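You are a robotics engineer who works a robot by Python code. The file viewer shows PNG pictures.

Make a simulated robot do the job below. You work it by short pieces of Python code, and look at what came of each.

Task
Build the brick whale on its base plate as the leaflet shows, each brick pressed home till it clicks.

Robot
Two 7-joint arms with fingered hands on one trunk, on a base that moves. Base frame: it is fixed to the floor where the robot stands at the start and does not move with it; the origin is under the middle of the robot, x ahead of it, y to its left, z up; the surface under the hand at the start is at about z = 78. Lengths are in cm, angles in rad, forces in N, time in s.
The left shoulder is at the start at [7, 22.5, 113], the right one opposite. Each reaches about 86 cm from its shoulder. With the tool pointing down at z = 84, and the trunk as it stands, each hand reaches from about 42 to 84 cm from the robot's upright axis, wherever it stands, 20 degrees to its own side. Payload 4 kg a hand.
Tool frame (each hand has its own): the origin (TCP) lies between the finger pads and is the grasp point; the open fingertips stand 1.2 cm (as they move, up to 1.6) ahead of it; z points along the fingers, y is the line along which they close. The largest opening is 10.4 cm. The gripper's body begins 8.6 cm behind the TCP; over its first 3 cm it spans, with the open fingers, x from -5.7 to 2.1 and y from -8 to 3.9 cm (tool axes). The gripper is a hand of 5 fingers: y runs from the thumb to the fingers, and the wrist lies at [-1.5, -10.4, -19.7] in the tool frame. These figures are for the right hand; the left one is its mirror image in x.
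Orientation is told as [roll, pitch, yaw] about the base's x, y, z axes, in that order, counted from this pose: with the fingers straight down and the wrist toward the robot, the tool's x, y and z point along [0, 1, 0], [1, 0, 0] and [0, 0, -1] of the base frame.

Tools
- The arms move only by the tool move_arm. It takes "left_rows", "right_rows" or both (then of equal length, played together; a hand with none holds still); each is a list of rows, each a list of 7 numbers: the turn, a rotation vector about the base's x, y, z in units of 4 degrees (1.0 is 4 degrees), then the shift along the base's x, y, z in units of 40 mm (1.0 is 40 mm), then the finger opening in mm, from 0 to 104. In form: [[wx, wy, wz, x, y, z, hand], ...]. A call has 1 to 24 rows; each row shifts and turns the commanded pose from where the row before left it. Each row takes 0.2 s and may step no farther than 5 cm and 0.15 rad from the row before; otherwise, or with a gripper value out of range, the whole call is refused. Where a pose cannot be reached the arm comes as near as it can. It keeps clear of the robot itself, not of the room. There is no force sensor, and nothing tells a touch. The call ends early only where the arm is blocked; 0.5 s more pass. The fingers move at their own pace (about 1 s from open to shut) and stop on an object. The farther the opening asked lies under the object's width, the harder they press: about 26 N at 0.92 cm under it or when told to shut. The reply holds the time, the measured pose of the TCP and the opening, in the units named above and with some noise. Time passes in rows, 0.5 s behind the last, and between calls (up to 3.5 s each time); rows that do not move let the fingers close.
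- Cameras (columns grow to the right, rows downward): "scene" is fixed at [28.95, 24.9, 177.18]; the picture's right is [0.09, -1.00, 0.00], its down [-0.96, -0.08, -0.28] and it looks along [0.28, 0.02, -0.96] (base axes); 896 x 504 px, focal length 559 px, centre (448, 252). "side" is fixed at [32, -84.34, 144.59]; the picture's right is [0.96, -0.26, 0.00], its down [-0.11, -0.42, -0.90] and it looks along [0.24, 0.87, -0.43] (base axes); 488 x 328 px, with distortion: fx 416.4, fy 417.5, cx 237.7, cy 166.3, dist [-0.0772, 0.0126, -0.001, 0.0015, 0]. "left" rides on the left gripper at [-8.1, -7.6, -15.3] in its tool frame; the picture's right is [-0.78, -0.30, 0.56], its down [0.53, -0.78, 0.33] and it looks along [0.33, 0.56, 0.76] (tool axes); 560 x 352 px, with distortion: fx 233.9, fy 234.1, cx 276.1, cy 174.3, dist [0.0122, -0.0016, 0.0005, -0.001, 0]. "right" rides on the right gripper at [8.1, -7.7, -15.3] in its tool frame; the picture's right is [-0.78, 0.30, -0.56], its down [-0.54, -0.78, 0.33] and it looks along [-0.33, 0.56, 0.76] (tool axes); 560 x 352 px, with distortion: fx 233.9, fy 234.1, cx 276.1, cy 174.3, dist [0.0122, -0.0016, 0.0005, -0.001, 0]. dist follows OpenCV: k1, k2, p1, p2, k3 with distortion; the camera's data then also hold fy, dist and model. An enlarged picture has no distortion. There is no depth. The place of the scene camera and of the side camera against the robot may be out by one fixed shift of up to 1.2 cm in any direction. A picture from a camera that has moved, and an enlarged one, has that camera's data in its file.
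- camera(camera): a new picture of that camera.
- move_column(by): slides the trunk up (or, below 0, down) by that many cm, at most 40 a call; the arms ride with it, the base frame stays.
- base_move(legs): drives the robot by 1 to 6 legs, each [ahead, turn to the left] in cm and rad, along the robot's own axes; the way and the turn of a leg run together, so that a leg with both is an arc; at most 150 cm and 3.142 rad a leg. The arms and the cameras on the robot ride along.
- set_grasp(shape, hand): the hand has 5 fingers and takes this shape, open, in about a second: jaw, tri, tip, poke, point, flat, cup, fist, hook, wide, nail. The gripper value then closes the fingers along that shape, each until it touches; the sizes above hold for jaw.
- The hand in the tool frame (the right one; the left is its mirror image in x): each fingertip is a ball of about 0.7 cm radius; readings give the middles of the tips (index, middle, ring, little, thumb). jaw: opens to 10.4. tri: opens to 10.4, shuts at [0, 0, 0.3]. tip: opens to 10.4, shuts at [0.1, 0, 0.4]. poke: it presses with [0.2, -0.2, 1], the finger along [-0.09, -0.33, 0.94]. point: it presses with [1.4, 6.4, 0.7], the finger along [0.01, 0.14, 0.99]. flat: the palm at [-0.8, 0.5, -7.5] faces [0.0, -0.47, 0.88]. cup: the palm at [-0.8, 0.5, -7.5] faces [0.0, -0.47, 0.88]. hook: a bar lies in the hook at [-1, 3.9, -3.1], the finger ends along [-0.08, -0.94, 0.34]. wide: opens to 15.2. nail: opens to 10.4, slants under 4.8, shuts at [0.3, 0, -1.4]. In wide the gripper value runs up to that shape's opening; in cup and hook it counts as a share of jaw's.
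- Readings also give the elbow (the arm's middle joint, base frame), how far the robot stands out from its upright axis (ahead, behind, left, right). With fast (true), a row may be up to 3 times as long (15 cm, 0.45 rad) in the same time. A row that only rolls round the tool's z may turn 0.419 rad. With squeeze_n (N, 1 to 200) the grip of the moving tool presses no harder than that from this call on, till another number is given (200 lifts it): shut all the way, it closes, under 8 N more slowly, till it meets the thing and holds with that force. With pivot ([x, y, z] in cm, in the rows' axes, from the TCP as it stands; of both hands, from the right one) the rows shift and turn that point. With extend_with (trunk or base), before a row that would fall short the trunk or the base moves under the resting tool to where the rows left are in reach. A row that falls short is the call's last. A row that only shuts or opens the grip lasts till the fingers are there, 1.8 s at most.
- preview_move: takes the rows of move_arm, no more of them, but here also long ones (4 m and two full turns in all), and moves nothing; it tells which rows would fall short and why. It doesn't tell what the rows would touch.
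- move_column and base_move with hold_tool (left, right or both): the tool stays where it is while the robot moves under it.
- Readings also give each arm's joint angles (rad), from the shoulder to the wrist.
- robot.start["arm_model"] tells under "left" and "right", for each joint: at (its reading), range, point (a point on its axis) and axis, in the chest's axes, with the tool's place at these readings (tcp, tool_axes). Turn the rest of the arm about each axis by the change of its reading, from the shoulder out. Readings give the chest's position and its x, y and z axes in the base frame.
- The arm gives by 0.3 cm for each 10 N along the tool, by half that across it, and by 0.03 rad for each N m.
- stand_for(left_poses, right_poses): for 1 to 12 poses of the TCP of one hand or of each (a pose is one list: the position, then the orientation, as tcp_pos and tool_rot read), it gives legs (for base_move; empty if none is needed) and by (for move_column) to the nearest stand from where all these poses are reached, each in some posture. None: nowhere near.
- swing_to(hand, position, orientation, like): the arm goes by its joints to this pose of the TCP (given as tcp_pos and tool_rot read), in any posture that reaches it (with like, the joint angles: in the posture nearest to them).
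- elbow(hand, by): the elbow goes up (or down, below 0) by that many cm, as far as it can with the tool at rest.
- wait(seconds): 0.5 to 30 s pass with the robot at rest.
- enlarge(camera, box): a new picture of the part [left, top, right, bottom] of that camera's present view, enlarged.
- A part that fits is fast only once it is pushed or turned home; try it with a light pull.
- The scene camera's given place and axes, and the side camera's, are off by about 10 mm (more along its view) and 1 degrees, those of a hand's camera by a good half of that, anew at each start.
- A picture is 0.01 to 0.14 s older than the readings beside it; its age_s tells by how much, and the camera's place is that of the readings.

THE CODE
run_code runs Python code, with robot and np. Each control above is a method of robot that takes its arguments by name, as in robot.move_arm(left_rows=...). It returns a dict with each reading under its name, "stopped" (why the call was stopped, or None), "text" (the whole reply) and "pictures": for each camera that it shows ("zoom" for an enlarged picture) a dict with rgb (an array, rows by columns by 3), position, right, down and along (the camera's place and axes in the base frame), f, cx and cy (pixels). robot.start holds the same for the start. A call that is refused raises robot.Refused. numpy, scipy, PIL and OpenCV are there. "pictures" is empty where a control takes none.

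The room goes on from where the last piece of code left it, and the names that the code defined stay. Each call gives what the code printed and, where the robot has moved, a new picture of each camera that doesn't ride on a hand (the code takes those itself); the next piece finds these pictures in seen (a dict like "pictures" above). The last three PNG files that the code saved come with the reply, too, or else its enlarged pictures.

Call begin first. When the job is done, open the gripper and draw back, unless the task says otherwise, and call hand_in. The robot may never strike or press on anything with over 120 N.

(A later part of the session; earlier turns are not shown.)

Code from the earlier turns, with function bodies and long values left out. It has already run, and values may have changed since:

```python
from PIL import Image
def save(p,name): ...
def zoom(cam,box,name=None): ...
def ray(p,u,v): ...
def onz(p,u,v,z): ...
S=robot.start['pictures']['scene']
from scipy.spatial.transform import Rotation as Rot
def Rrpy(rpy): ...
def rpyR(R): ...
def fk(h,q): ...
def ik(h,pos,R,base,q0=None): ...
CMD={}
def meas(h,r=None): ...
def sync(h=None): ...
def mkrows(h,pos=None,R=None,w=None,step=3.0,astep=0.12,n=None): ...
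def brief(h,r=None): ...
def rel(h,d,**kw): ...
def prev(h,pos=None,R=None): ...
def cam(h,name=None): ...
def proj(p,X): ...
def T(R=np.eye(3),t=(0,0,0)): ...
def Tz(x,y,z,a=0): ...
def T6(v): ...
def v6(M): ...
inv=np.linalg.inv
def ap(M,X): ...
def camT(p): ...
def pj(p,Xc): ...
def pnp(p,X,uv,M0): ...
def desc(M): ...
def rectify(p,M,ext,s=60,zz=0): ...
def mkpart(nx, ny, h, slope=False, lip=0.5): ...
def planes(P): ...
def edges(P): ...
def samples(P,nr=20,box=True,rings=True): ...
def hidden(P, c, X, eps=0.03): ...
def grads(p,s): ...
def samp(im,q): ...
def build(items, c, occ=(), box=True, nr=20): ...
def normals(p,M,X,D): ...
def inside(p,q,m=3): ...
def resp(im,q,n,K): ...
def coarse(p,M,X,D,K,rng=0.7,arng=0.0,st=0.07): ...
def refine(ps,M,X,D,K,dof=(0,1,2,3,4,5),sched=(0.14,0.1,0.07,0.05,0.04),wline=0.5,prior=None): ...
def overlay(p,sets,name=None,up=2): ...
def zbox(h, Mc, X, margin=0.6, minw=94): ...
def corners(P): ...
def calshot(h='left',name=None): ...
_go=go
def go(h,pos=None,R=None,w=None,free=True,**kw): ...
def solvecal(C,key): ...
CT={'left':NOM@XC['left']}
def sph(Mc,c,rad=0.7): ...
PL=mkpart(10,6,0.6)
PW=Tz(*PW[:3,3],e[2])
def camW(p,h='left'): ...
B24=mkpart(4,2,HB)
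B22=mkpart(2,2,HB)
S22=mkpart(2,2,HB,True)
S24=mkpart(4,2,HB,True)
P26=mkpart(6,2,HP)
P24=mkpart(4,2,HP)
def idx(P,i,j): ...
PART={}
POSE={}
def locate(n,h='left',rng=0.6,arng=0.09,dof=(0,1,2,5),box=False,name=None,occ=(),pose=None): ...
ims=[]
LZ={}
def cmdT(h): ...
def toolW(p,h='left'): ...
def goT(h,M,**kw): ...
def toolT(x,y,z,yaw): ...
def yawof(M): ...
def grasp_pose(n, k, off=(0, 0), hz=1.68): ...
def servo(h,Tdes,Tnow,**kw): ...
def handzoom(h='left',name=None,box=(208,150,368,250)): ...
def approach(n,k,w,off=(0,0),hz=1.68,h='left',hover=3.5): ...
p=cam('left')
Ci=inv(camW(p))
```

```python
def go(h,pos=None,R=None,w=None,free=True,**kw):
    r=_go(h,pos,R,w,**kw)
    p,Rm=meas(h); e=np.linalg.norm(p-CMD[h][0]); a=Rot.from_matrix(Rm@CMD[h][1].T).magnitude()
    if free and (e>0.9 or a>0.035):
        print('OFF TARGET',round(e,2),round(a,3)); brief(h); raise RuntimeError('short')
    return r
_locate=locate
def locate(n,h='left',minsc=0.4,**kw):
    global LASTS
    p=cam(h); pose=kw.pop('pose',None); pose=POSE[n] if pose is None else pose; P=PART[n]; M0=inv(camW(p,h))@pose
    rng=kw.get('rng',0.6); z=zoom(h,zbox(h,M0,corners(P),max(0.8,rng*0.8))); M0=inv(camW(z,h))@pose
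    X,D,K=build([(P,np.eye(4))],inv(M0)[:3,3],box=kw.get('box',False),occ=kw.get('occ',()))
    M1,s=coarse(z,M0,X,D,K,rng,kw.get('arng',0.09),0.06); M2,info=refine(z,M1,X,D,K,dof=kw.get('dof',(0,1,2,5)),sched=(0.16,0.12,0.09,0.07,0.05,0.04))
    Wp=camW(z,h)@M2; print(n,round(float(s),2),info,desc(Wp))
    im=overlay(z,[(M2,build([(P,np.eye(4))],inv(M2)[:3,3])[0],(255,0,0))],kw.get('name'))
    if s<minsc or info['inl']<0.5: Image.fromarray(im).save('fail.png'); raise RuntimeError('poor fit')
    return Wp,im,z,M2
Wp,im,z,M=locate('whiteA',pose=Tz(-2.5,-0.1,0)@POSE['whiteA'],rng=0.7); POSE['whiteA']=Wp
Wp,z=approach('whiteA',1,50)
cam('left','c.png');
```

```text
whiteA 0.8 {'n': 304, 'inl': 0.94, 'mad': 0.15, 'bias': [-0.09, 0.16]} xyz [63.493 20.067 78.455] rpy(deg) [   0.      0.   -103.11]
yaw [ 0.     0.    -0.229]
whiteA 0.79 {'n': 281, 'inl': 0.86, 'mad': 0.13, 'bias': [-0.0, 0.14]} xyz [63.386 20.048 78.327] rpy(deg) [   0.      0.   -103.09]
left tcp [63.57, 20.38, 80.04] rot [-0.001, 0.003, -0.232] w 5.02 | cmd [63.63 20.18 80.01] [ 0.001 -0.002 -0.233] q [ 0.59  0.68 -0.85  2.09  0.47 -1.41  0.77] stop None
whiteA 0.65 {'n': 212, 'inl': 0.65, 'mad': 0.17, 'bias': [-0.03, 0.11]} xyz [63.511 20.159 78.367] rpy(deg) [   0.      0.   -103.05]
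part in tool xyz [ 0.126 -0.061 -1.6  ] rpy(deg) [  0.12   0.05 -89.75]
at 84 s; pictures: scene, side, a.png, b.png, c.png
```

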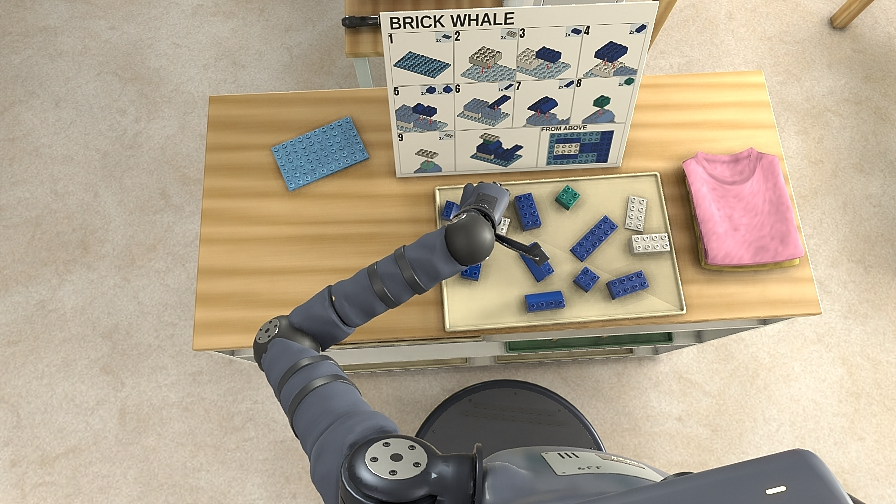

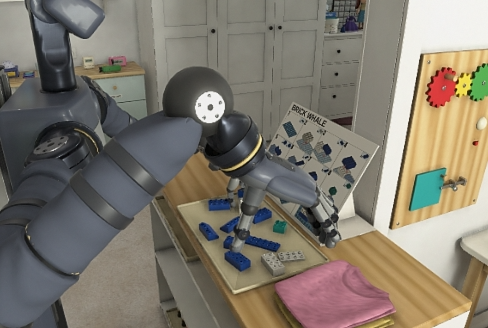

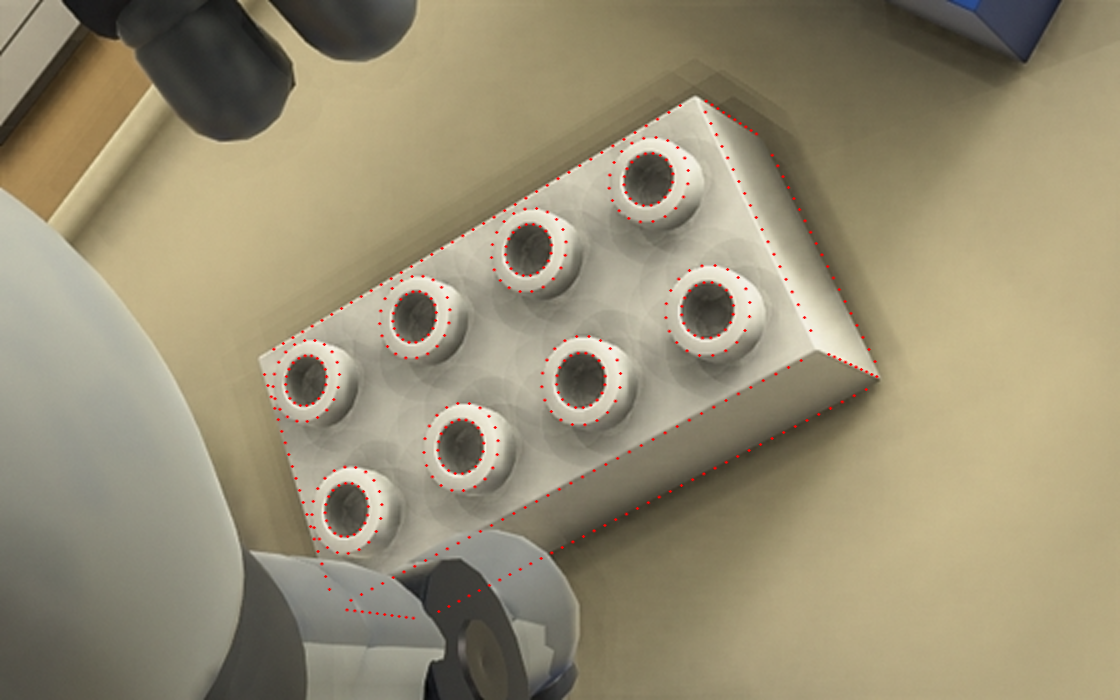

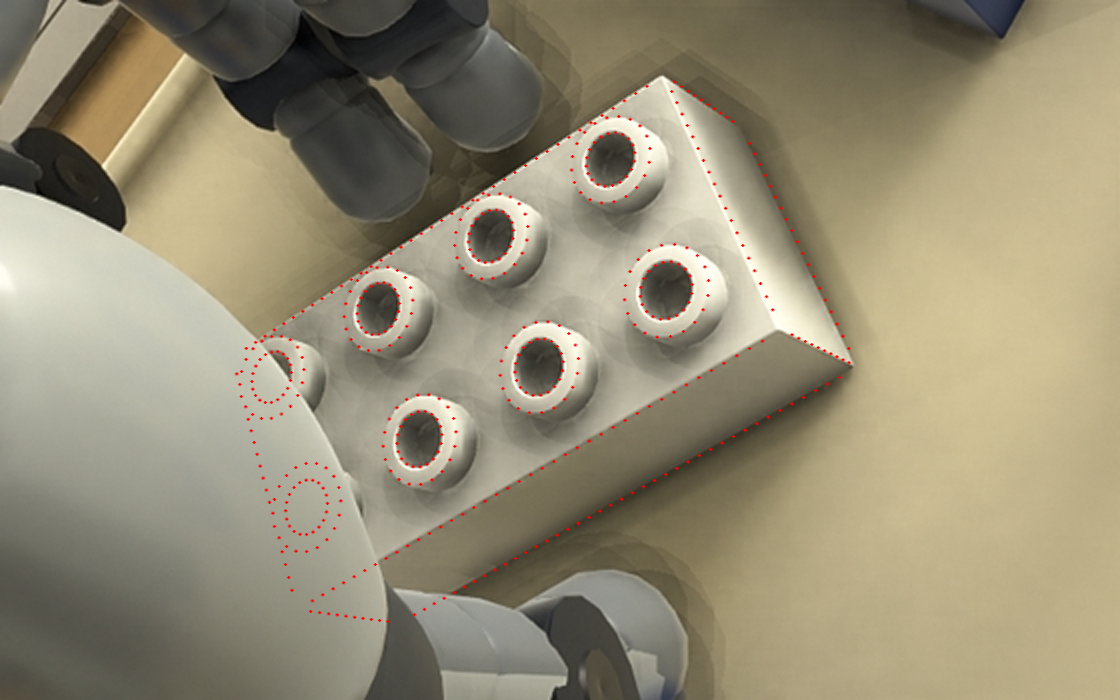

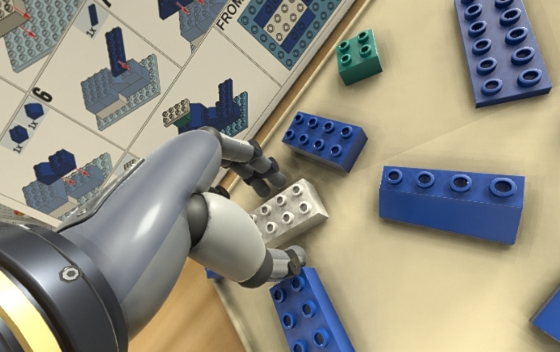

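```python
UP=toolT(0,0,0,0)   # tool frame -> upright hand frame (x = closing direction, z up)
HELD={}
def inhand(n,M0=None,h='left',name='a.png',rng=0.36,box=True):
    P=PART[n]; M0=HELD[n] if M0 is None else M0
    z=zoom(h,zbox(h,M0,corners(P),0.6))
    X,D,K=build([(P,np.eye(4))],inv(M0)[:3,3],box=box,nr=28)
    M1,s=coarse(z,M0,X[K>0],D[K>0],K[K>0],rng,0.12,0.06) if rng else (M0,1)
    M2,info=refine(z,M1,X[K>0],D[K>0],K[K>0],sched=(0.16,0.12,0.09,0.07))
    M2,info=refine(z,M2,X,D,K,sched=(0.1,0.07,0.05,0.04,0.04))
    print(n,'in hand',round(float(s),2),info,desc(UP@CT[h]@M2))
    overlay(z,[(M2,X,(255,0,0))],name); HELD[n]=M2; return M2,z,info
M0=inv(camW(z))@Wp
go('left',w=36); r=go('left',w=20); print(r['left_fingertips'])
M,z,_=inhand('whiteA',M0,name='a.png')
rel('left',[0,0,2],step=0.8); r=rel('left',[0,0,5],step=2); print(r['left_fingertips'])
M,z,_=inhand('whiteA',name='b.png')
```

```text
left tcp [63.57, 20.33, 80.04] rot [-0.001, 0.003, -0.232] w 3.41 | cmd [63.63 20.18 80.01] [ 0.001 -0.002 -0.233] q [ 0.59  0.68 -0.85  2.09  0.47 -1.41  0.77] stop None
left tcp [63.57, 20.34, 80.04] rot [-0.001, 0.003, -0.232] w 2.47 | cmd [63.63 20.18 80.01] [ 0.001 -0.002 -0.233] q [ 0.59  0.68 -0.85  2.09  0.47 -1.41  0.77] stop None
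[[-0.92, 1.99, 0.34], [0.94, 1.99, 0.48], [2.54, -0.65, -5.97], [3.64, -0.82, -6.65], [0.0, -2.24, 0.29]]
whiteA in hand 0.6 {'n': 423, 'inl': 0.62, 'mad': 0.32, 'bias': [-0.03, 0.25]} xyz [ 0.039  0.018 -1.554] rpy(deg) [  0.11   0.55 -92.09]
left tcp [63.5, 20.28, 81.97] rot [-0.001, 0.001, -0.232] w 2.51 | cmd [63.63 20.18 82.01] [ 0.001 -0.002 -0.233] q [ 0.62  0.68 -0.83  2.12  0.51 -1.47  0.77] stop None
left tcp [63.58, 20.23, 87.08] rot [-0.001, 0.001, -0.232] w 2.41 | cmd [63.63 20.18 87.01] [ 0.001 -0.002 -0.233] q [ 0.72  0.66 -0.78  2.16  0.61 -1.6   0.77] stop None
[[-0.92, 1.99, 0.34], [0.94, 1.99, 0.48], [2.49, -0.39, -6.51], [3.82, -0.57, -7.16], [0.0, -2.24, 0.29]]
whiteA in hand 0.62 {'n': 432, 'inl': 0.62, 'mad': 0.27, 'bias': [-0.01, 0.25]} xyz [ 0.007  0.023 -1.59 ] rpy(deg) [  0.11   0.54 -92.04]
at 89 s; pictures: scene, side, a.png, b.png
```

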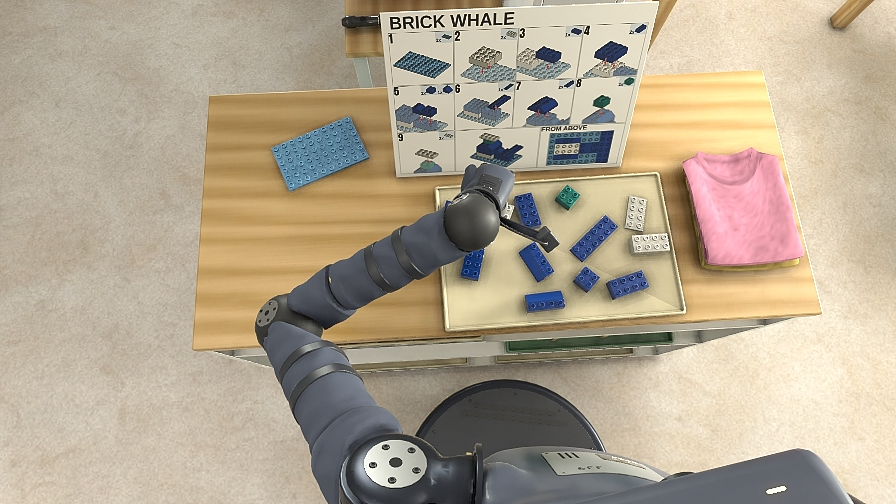

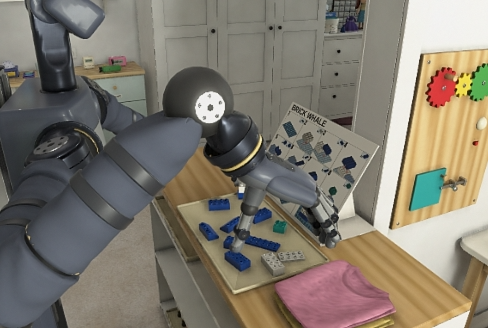

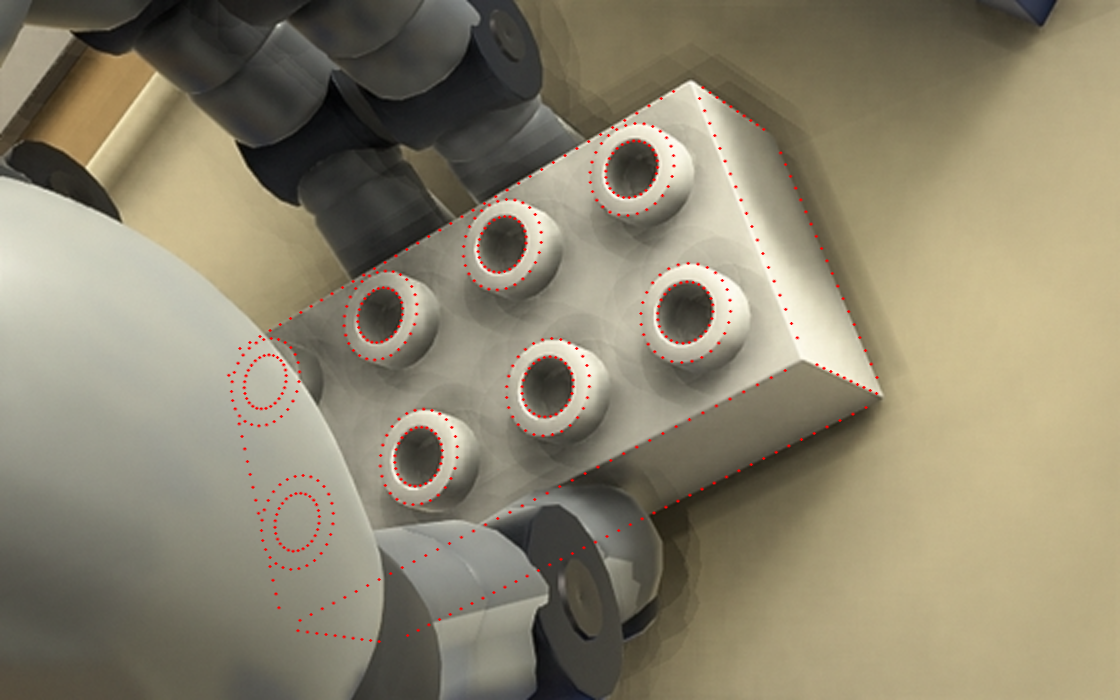

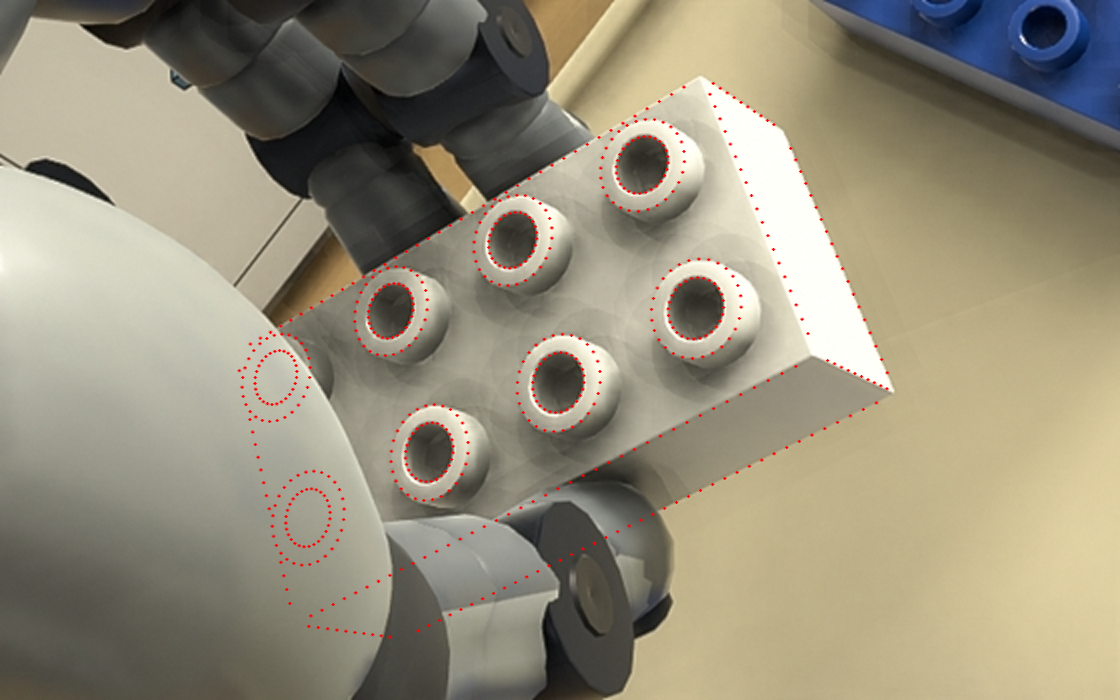

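```python
# leaflet geometry
BL=onz(S,397,177,78); BR=onz(S,623,166,78); e=(BR-BL)/np.linalg.norm(BR-BL)
d=ray(S,380,13); t=((BL-S['position'])@e)/(d@e); 
d2=ray(S,658,1); t2=((BR-S['position'])@e)/(d2@e); print('leaflet',BL,BR,S['position']+d2*t2)
H=np.pi/2
TGT={'w1':Tz(-3.2,1.6,0.6),'w2':Tz(-3.2,-1.6,0.6),'b3':Tz(3.2,0,0.6),'b4a':Tz(-4.8,0,2.52,H),'b4b':Tz(-1.6,0,2.52,H),'s5':Tz(1.6,0,2.52,H),'b5':Tz(4.8,0,2.52),
 'p6':Tz(6.4,0,4.44,H),'s7a':Tz(-4.8,0,4.44,-H),'s7b':Tz(-1.6,0,4.44,H),'g8':Tz(-3.2,0,6.36),'p9':Tz(-3.2,0,8.28)}
BUILT=[(PL,np.eye(4))]
def structure(h='left',held=None,name='b.png',rng=0.42,arng=0.03,dof=(0,1,2,3,4,5),items=None,upd=True):
    global PW
    items=BUILT if items is None else items
    p=cam(h); M0=inv(camW(p,h))@PW
    pts=np.concatenate([ap(N,corners(P)) for P,N in items])
    occ=[] if held is None else [(PART[held],inv(M0)@HELD[held])]
    X,D,K=build(items,inv(M0)[:3,3],occ=occ,box=False,nr=14)
    q=proj(p,ap(PW,X)); vis=(q[:,0]>255)|(q[:,1]>295)|(q[:,1]<120) if h=='left' else np.ones(len(X),bool)
    z=zoom(h,zbox(h,M0,X[vis],0.5)); M0=inv(camW(z,h))@PW; X,D,K=X[vis],D[vis],K[vis]
    M1,s=coarse(z,M0,X,D,K,rng,arng,0.06)
    M2,info=refine(z,M1,X,D,K,dof=dof,sched=(0.18,0.14,0.1,0.07,0.05))
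    Wp=camW(z,h)@M2; print('structure',round(float(s),2),info,desc(Wp))
    sets=[(M2,X,(255,0,0))]
    overlay(z,sets,name)
    if s<0.35 or info['inl']<0.45: raise RuntimeError('poor structure fit')
    if upd and h=='left': PW=Tz(*Wp[:3,3],yawof(Wp))
    return M2,z
def offs(n,tg,Mp):
    E=inv(TGT[tg])@inv(Mp)@HELD[n]; Ep=inv(Mp)@HELD[n]
    d=Ep[:3,3]-TGT[tg][:3,3]; rv=np.degrees(Rot.from_matrix(Ep[:3,:3]@TGT[tg][:3,:3].T).as_rotvec())
    print('  OFFSET (plate axes) cm',d,'deg',rv.round(2)); return d,rv
def measure(n,tg,h='left',rng=0.24):
    robot.wait(seconds=0.5); inhand(n,h=h,rng=rng); Mp,z=structure(h,held=n); d,rv=offs(n,tg,Mp); return Mp,z,d,rv
def correct(n,tg,Mp,z,dz,h='left',**kw):
    Cw=camW(z,h); des=Cw@Mp@Tz(0,0,dz)@TGT[tg]; now=Cw@HELD[n]
    return goT(h,des@inv(now)@cmdT(h),**kw)
def hoverT(n,tg,dz,h='left'): return PW@Tz(0,0,dz)@TGT[tg]@inv(CT[h]@HELD[n])
Th=hoverT('whiteA','w1',2.0); print(Th[:3,3],rpyR(Th[:3,:3]))
go('left',[62,45,91],0.2,quiet=True); goT('left',Tz(0,0,5)@Th,quiet=True); goT('left',Th,step=1.5)
Mp,z,d,rv=measure('whiteA','w1')
```

```text
leaflet [72.416 38.517 78.   ] [78.486 -4.904 78.   ] [ 94.504  -2.665 103.996]
[74.457 56.521 82.169] [-0.009  0.002  0.57 ]
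left tcp [74.07, 56.48, 81.81] rot [-0.008, 0.0, 0.572] w 2.42 | cmd [74.46 56.52 82.17] [-0.009  0.002  0.57 ] q [ 0.61  0.97 -0.49  1.46  0.62 -1.24  0.81] stop None
whiteA in hand 0.61 {'n': 430, 'inl': 0.65, 'mad': 0.31, 'bias': [-0.05, 0.27]} xyz [ 0.003 -0.015 -1.578] rpy(deg) [  0.19   0.43 -91.49]
structure 0.87 {'n': 1208, 'inl': 0.93, 'mad': 0.14, 'bias': [-0.04, 0.16]} xyz [74.748 53.013 78.071] rpy(deg) [  0.02   0.04 -59.42]
  OFFSET (plate axes) cm [-0.002 -0.35   1.654] deg [ 0.23 -0.12  0.68]
at 94 s; pictures: scene, side, a.png, b.png
```

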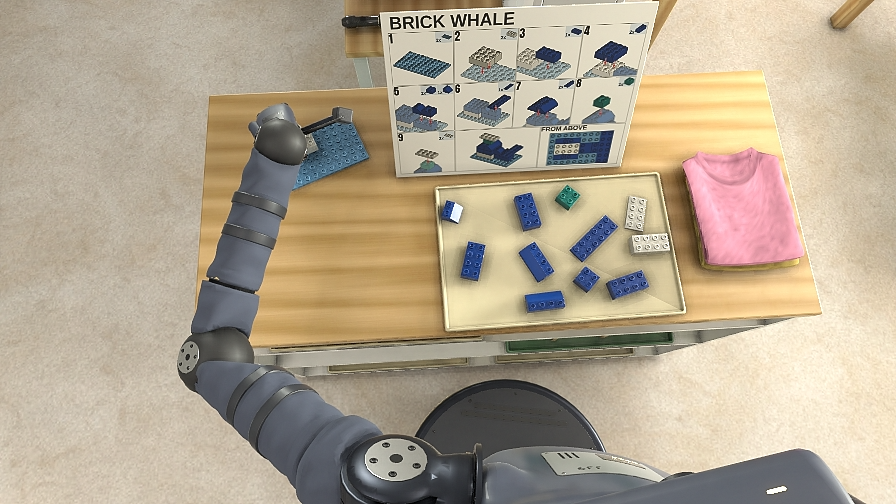

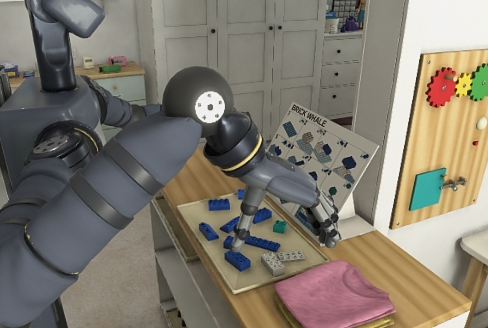

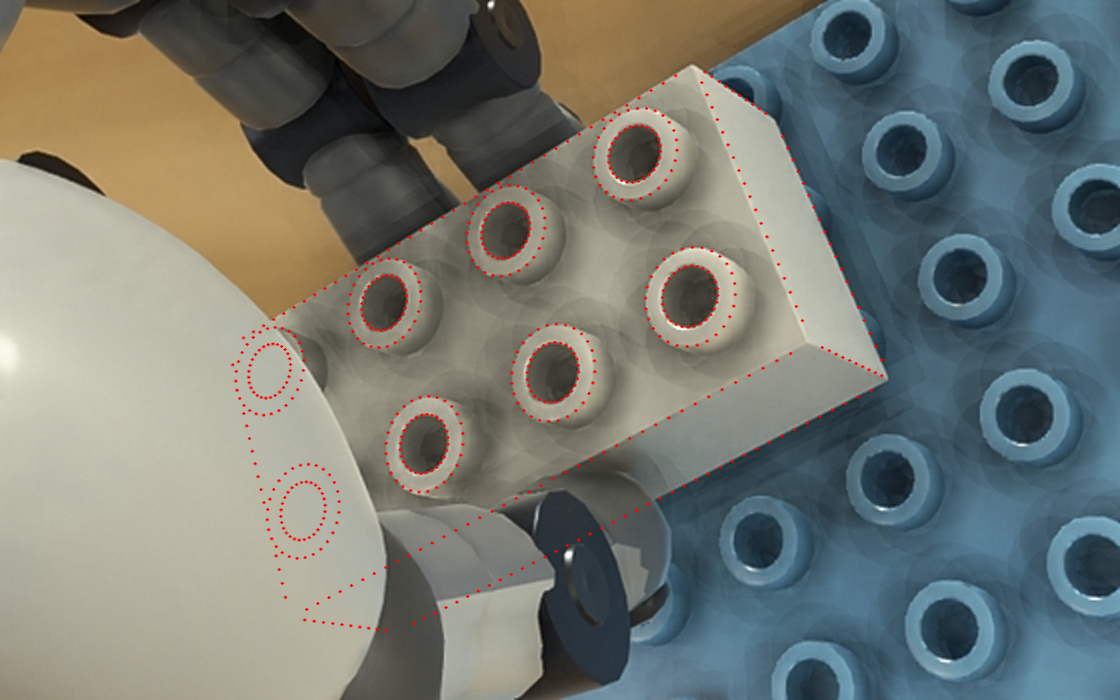

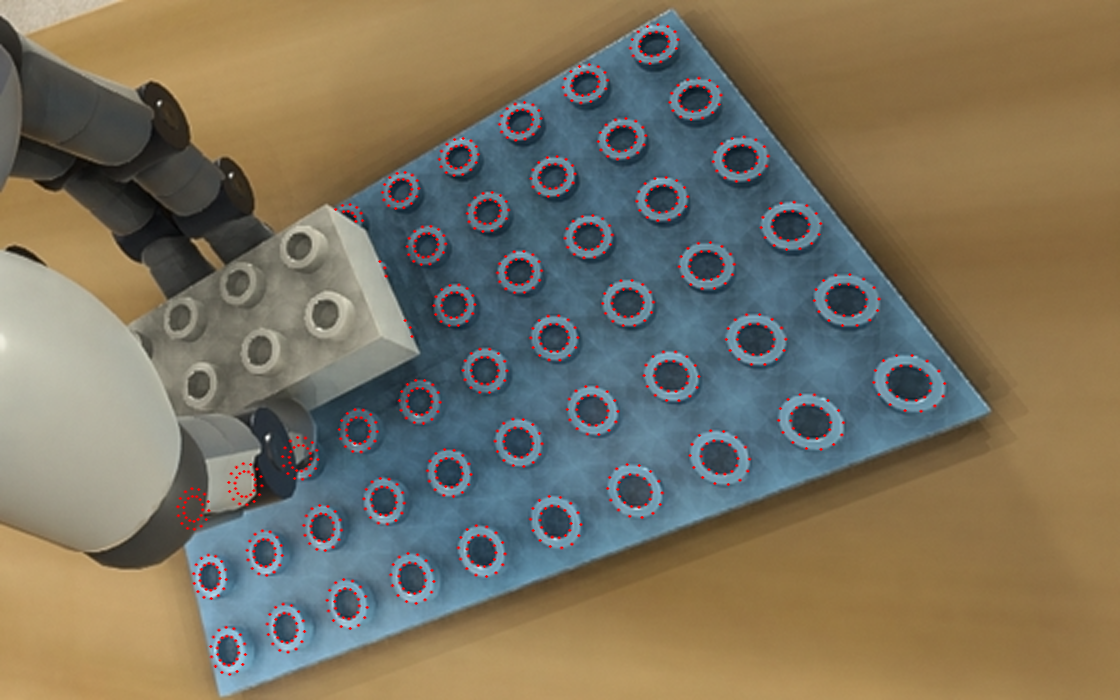

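```python
n,tg='whiteA','w1'
correct(n,tg,Mp,z,1.0,n=2) if 0 else None
def correct(nm,tg,Mp,z,dz,h='left',rows=2):
    Cw=camW(z,h); des=Cw@Mp@Tz(0,0,dz)@TGT[tg]; now=Cw@HELD[nm]
    return goT(h,des@inv(now)@cmdT(h),n=rows)
for dz in [1.0,0.7,0.65]:
    correct(n,tg,Mp,z,dz); Mp,z,d,rv=measure(n,tg)
```

```text
left tcp [74.6, 56.7, 81.51] rot [-0.004, 0.008, 0.563] w 2.42 | cmd [74.77 56.7  81.51] [-0.007  0.006  0.559] q [ 0.63  0.96 -0.5   1.43  0.62 -1.23  0.78] stop None
whiteA in hand 0.62 {'n': 438, 'inl': 0.65, 'mad': 0.31, 'bias': [-0.05, 0.27]} xyz [ 0.002 -0.015 -1.576] rpy(deg) [  0.17   0.45 -91.49]
structure 0.88 {'n': 1213, 'inl': 0.94, 'mad': 0.14, 'bias': [-0.01, 0.16]} xyz [74.765 53.076 77.967] rpy(deg) [  0.06   0.11 -59.42]
  OFFSET (plate axes) cm [0.006 0.042 1.223] deg [-0.25  0.14  0.18]
left tcp [74.49, 56.68, 80.95] rot [-0.007, 0.0, 0.556] w 2.42 | cmd [74.72 56.68 80.99] [-0.01   0.002  0.555] q [ 0.62  0.96 -0.5   1.43  0.62 -1.21  0.78] stop None
whiteA in hand 0.62 {'n': 444, 'inl': 0.66, 'mad': 0.33, 'bias': [-0.07, 0.27]} xyz [ 0.003 -0.014 -1.578] rpy(deg) [  0.17   0.46 -91.47]
structure 0.88 {'n': 1188, 'inl': 0.92, 'mad': 0.15, 'bias': [-0.03, 0.17]} xyz [74.676 52.931 78.06 ] rpy(deg) [ -0.07   0.07 -59.42]
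  OFFSET (plate axes) cm [0.055 0.087 0.764] deg [ 0.03 -0.02 -0.18]
left tcp [74.47, 56.62, 80.75] rot [-0.009, 0.002, 0.558] w 2.42 | cmd [74.62 56.68 80.88] [-0.009  0.002  0.558] q [ 0.61  0.96 -0.5   1.43  0.62 -1.21  0.78] stop None
whiteA in hand 0.61 {'n': 431, 'inl': 0.64, 'mad': 0.28, 'bias': [-0.07, 0.26]} xyz [ 0.005  0.024 -1.578] rpy(deg) [  0.1    0.45 -92.39]
structure 0.87 {'n': 1187, 'inl': 0.91, 'mad': 0.15, 'bias': [-0.03, 0.17]} xyz [74.804 53.152 78.024] rpy(deg) [  0.03   0.05 -59.4 ]
  OFFSET (plate axes) cm [-0.007  0.023  0.612] deg [-0.05  0.01 -1.08]
at 98 s; pictures: scene, side, a.png, b.png
```

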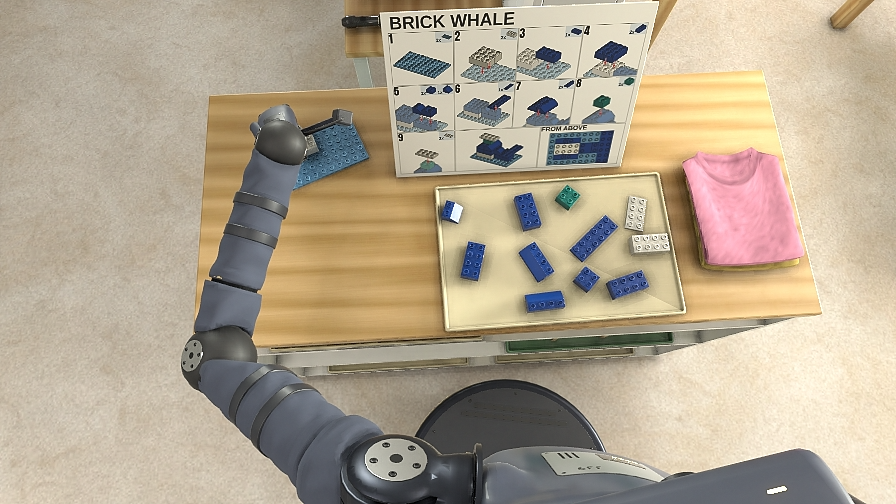

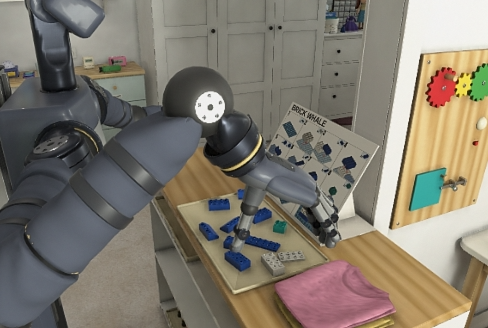

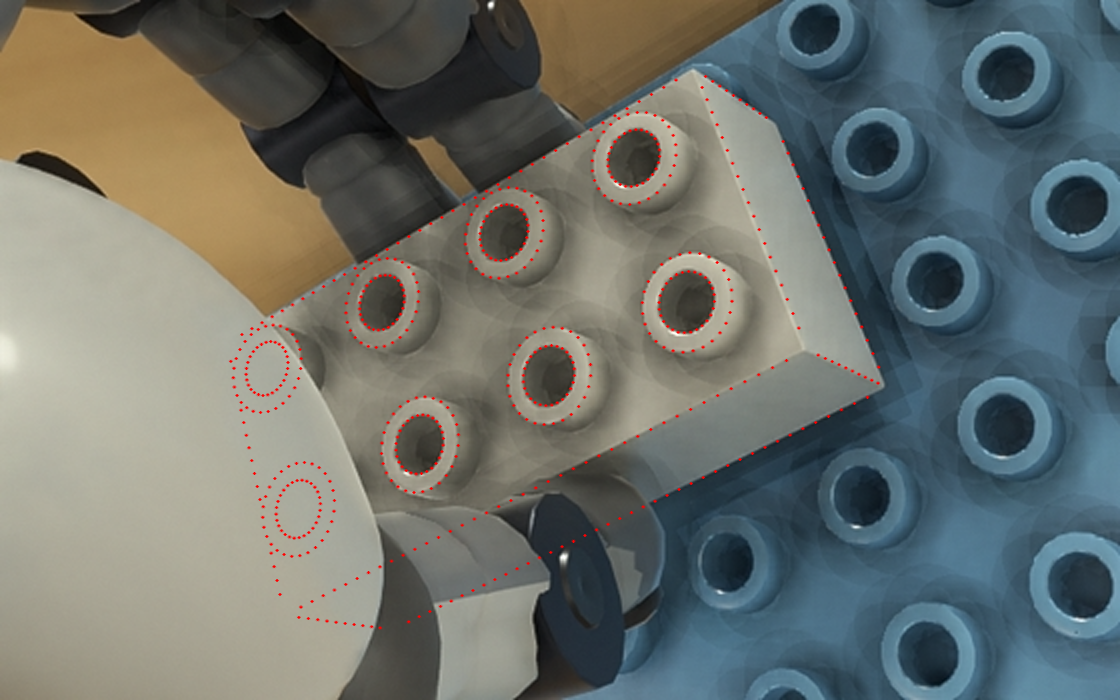

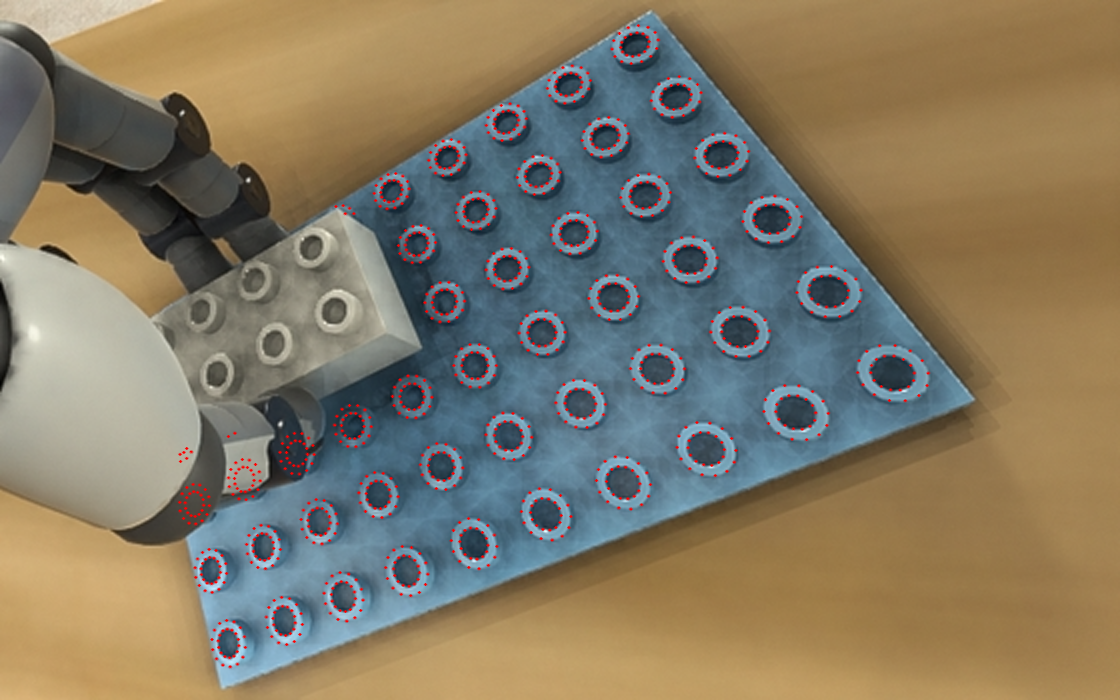

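```python
for i in range(5):
    r=robot.wait(seconds=0.5+0.07*i); inhand(n,rng=0); print(r['left_fingertips'][:2],r['left_fingertips'][4],r['left_width'])
Mp,z=structure(held=n); offs(n,tg,Mp);
```

```text
whiteA in hand 1.0 {'n': 430, 'inl': 0.64, 'mad': 0.28, 'bias': [-0.09, 0.27]} xyz [ 0.005  0.024 -1.578] rpy(deg) [  0.08   0.46 -92.39]
[[-0.92, 1.99, 0.34], [0.84, 2.01, 0.46]] [0.0, -2.24, 0.29] 2.42
whiteA in hand 1.0 {'n': 428, 'inl': 0.64, 'mad': 0.28, 'bias': [-0.06, 0.25]} xyz [ 0.004  0.023 -1.577] rpy(deg) [  0.08   0.46 -92.39]
[[-0.92, 1.99, 0.34], [0.84, 2.01, 0.46]] [0.0, -2.24, 0.29] 2.42
whiteA in hand 1.0 {'n': 430, 'inl': 0.64, 'mad': 0.29, 'bias': [-0.08, 0.28]} xyz [ 0.004  0.023 -1.577] rpy(deg) [  0.08   0.45 -92.39]
[[-0.92, 1.99, 0.34], [0.84, 2.01, 0.46]] [0.0, -2.24, 0.29] 2.42
whiteA in hand 1.0 {'n': 426, 'inl': 0.65, 'mad': 0.29, 'bias': [-0.07, 0.23]} xyz [-0.001 -0.004 -1.575] rpy(deg) [  0.1    0.42 -91.72]
[[-0.92, 1.99, 0.34], [0.84, 1.98, 0.37]] [0.0, -2.24, 0.29] 2.42
whiteA in hand 1.0 {'n': 435, 'inl': 0.65, 'mad': 0.28, 'bias': [-0.04, 0.27]} xyz [ 0.001 -0.007 -1.58 ] rpy(deg) [  0.14   0.42 -91.54]
[[-0.92, 1.99, 0.34], [0.84, 1.98, 0.37]] [0.0, -2.24, 0.29] 2.42
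structure 0.9 {'n': 1191, 'inl': 0.92, 'mad': 0.15, 'bias': [-0.03, 0.17]} xyz [74.802 53.156 78.033] rpy(deg) [  0.01   0.07 -59.4 ]
  OFFSET (plate axes) cm [0.03  0.019 0.61 ] deg [-0.   -0.04 -0.24]
at 101 s; pictures: scene, side, a.png, b.png
```

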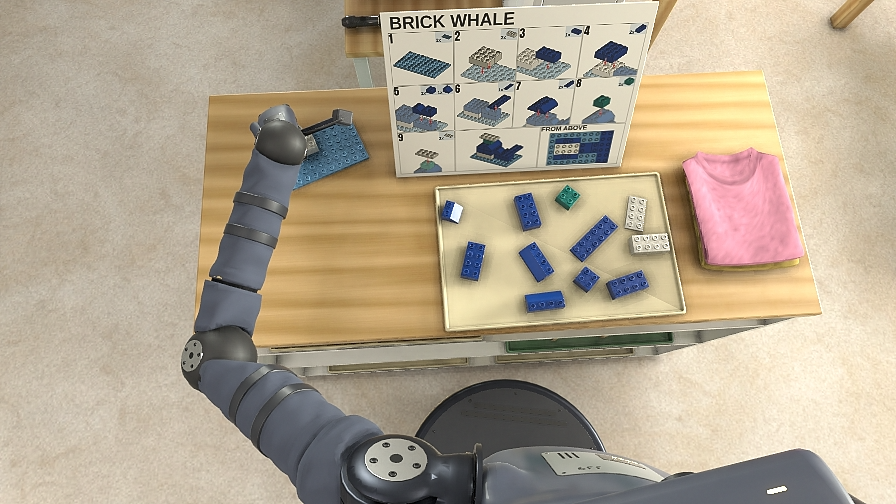

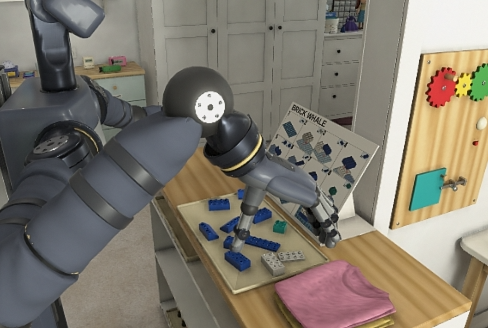

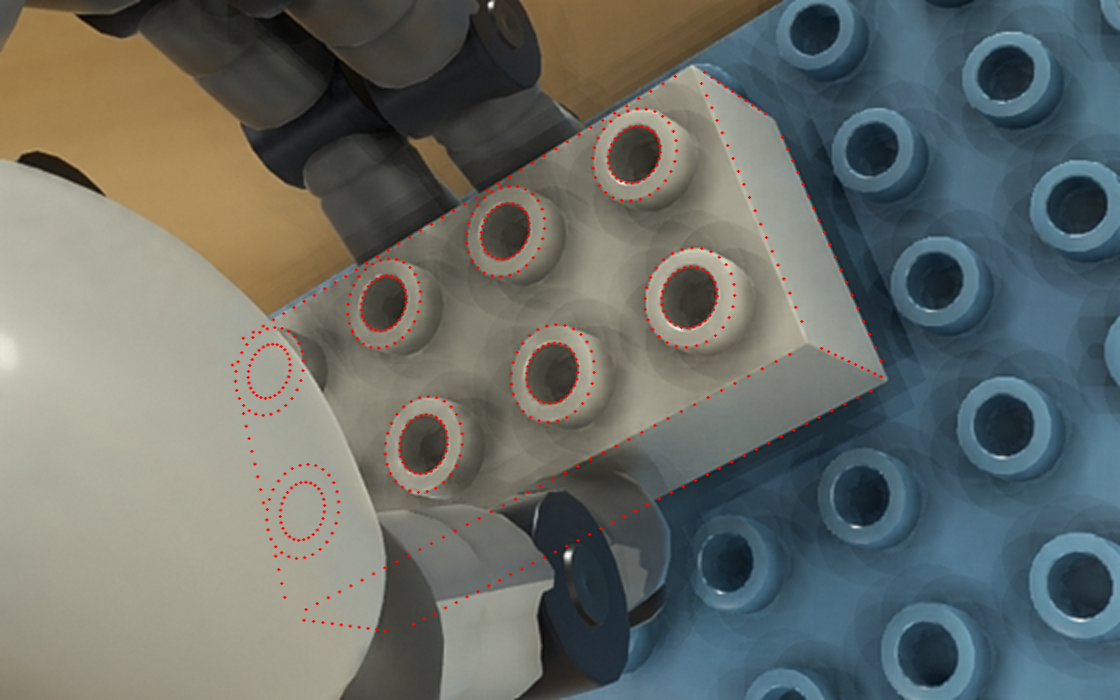

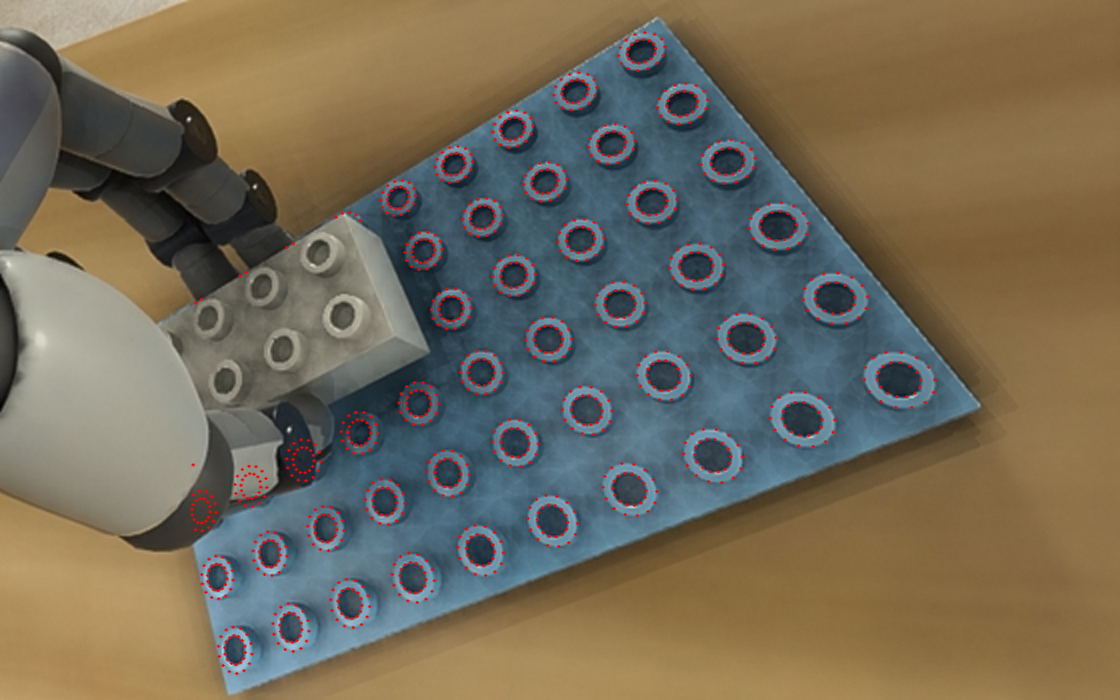

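```python
for s in [0.3,0.3,0.3]:
    rel('left',[0,0,-s],n=2,free=False); Mp,z,d,rv=measure(n,tg)
```

```text
left tcp [74.56, 56.65, 80.5] rot [-0.009, 0.002, 0.558] w 2.42 | cmd [74.62 56.68 80.58] [-0.009  0.002  0.558] q [ 0.61  0.95 -0.5   1.42  0.61 -1.2   0.78] stop None
whiteA in hand 0.62 {'n': 441, 'inl': 0.66, 'mad': 0.3, 'bias': [-0.05, 0.25]} xyz [ 0.006 -0.004 -1.558] rpy(deg) [  0.21   0.7  -91.44]
structure 0.85 {'n': 1191, 'inl': 0.91, 'mad': 0.14, 'bias': [-0.04, 0.16]} xyz [74.739 53.067 77.918] rpy(deg) [  0.02   0.09 -59.54]
  OFFSET (plate axes) cm [-0.025  0.012  0.323] deg [0.13 0.28 0.11]
left tcp [74.45, 56.72, 80.52] rot [-0.009, 0.0, 0.558] w 2.44 | cmd [74.62 56.68 80.28] [-0.009  0.002  0.558] q [ 0.61  0.96 -0.5   1.42  0.61 -1.2   0.78] stop None
whiteA in hand 0.61 {'n': 447, 'inl': 0.67, 'mad': 0.29, 'bias': [-0.05, 0.28]} xyz [ 0.032 -0.04  -1.521] rpy(deg) [ -0.08   0.73 -91.4 ]
structure 0.88 {'n': 1190, 'inl': 0.92, 'mad': 0.14, 'bias': [-0.04, 0.17]} xyz [74.741 53.01  77.978] rpy(deg) [  0.02   0.07 -59.58]
  OFFSET (plate axes) cm [-0.027  0.013  0.297] deg [-0.05  0.12  0.1 ]
left tcp [74.44, 56.74, 80.47] rot [-0.008, -0.003, 0.559] w 2.45 | cmd [74.62 56.68 79.98] [-0.009  0.002  0.558] q [ 0.61  0.95 -0.5   1.42  0.61 -1.19  0.79] stop None
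whiteA in hand 0.63 {'n': 443, 'inl': 0.66, 'mad': 0.32, 'bias': [-0.07, 0.31]} xyz [ 0.018 -0.035 -1.491] rpy(deg) [ -0.25   0.75 -91.46]
structure 0.88 {'n': 1186, 'inl': 0.91, 'mad': 0.14, 'bias': [-0.04, 0.17]} xyz [74.741 53.011 77.984] rpy(deg) [  0.03   0.05 -59.59]
  OFFSET (plate axes) cm [-0.025  0.017  0.286] deg [-0.18  0.15  0.08]
at 104 s; pictures: scene, side, a.png, b.png
```

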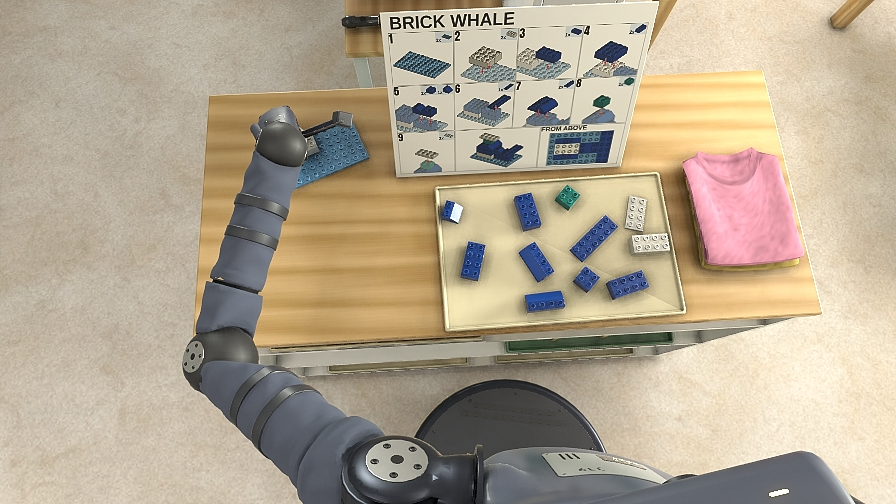

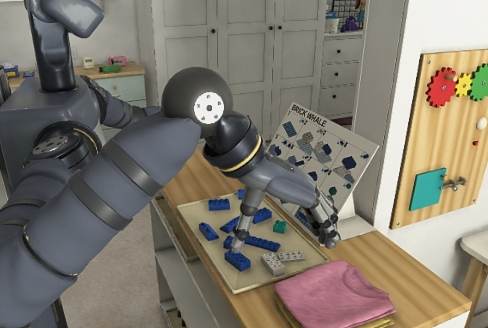

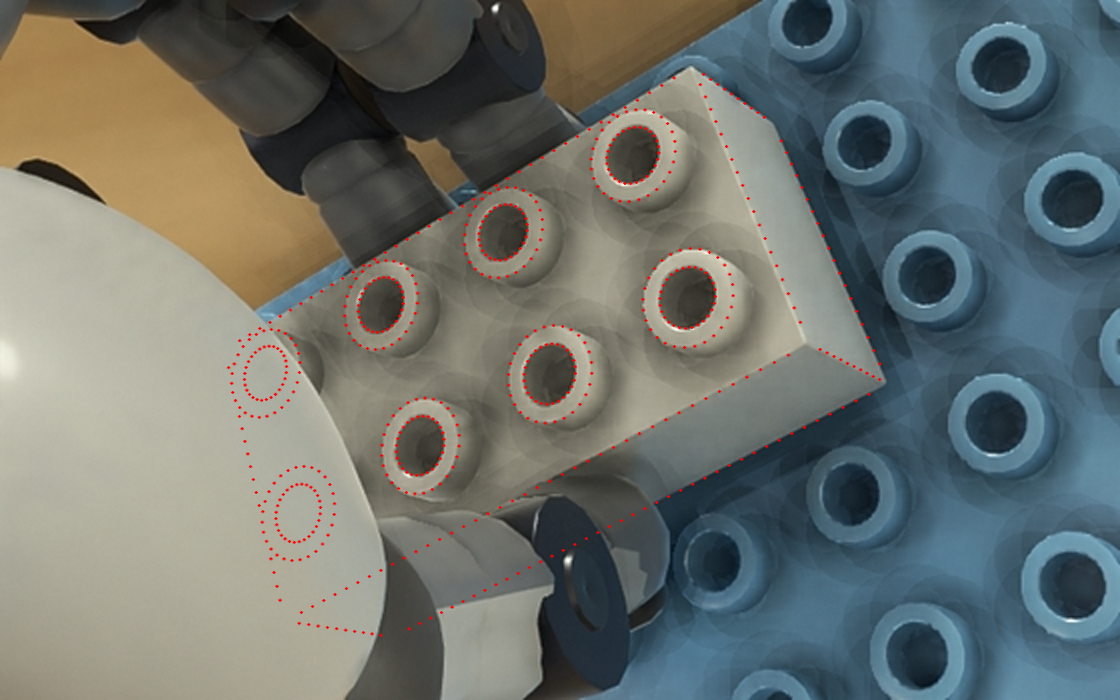

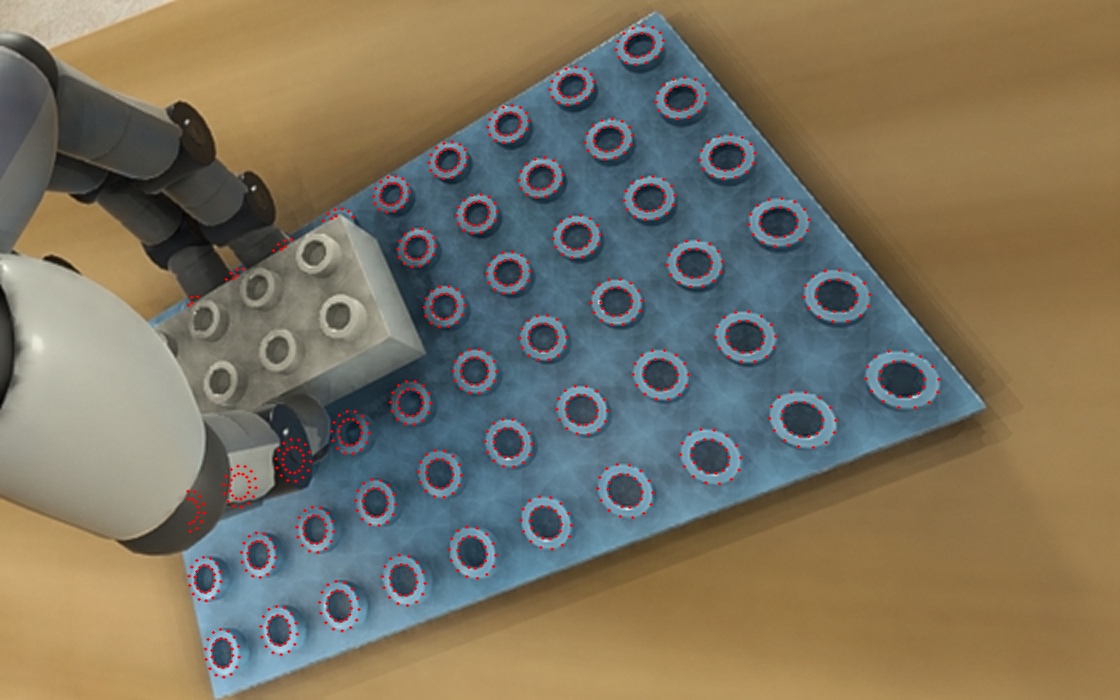

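```python
for s in [0.3,0.3,0.3]:
    rel('left',[0,0,-s],n=2,free=False); Mp,z,d,rv=measure(n,tg)
    if d[2]<0.08 or (UP@CT['left']@HELD[n])[2,3]>-1.25: break
```

```text
left tcp [74.61, 56.66, 80.31] rot [-0.01, -0.004, 0.558] w 2.53 | cmd [74.62 56.68 79.68] [-0.009  0.002  0.558] q [ 0.61  0.95 -0.5   1.42  0.61 -1.19  0.79] stop None
whiteA in hand 0.61 {'n': 447, 'inl': 0.66, 'mad': 0.3, 'bias': [-0.04, 0.28]} xyz [ 0.011  0.005 -1.467] rpy(deg) [ -0.66   0.82 -91.46]
structure 0.85 {'n': 1187, 'inl': 0.91, 'mad': 0.15, 'bias': [-0.04, 0.18]} xyz [74.768 52.977 77.873] rpy(deg) [ -0.05   0.05 -59.53]
  OFFSET (plate axes) cm [-0.029  0.018  0.269] deg [-0.37  0.21  0.07]
left tcp [74.62, 56.65, 80.26] rot [-0.011, -0.008, 0.559] w 2.5 | cmd [74.62 56.68 79.38] [-0.009  0.002  0.558] q [ 0.6   0.95 -0.5   1.42  0.61 -1.18  0.79] stop None
whiteA in hand 0.61 {'n': 446, 'inl': 0.67, 'mad': 0.29, 'bias': [-0.05, 0.27]} xyz [ 0.019  0.003 -1.408] rpy(deg) [ -0.93   0.95 -91.53]
structure 0.87 {'n': 1177, 'inl': 0.91, 'mad': 0.14, 'bias': [-0.03, 0.17]} xyz [74.788 52.977 77.987] rpy(deg) [  0.01   0.05 -59.56]
  OFFSET (plate axes) cm [-0.03   0.022  0.258] deg [-0.4   0.24  0.03]
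left tcp [74.59, 56.65, 80.27] rot [-0.014, -0.013, 0.558] w 2.53 | cmd [74.62 56.68 79.08] [-0.009  0.002  0.558] q [ 0.6   0.95 -0.5   1.42  0.6  -1.18  0.79] stop None
whiteA in hand 0.63 {'n': 442, 'inl': 0.66, 'mad': 0.31, 'bias': [-0.06, 0.28]} xyz [-0.005 -0.001 -1.361] rpy(deg) [ -0.81   1.03 -91.56]
structure 0.89 {'n': 1175, 'inl': 0.91, 'mad': 0.14, 'bias': [-0.03, 0.17]} xyz [74.79  52.983 77.993] rpy(deg) [  0.05   0.07 -59.56]
  OFFSET (plate axes) cm [-0.027  0.022  0.243] deg [-0.23  0.2   0.03]
at 108 s; pictures: scene, side, a.png, b.png
```

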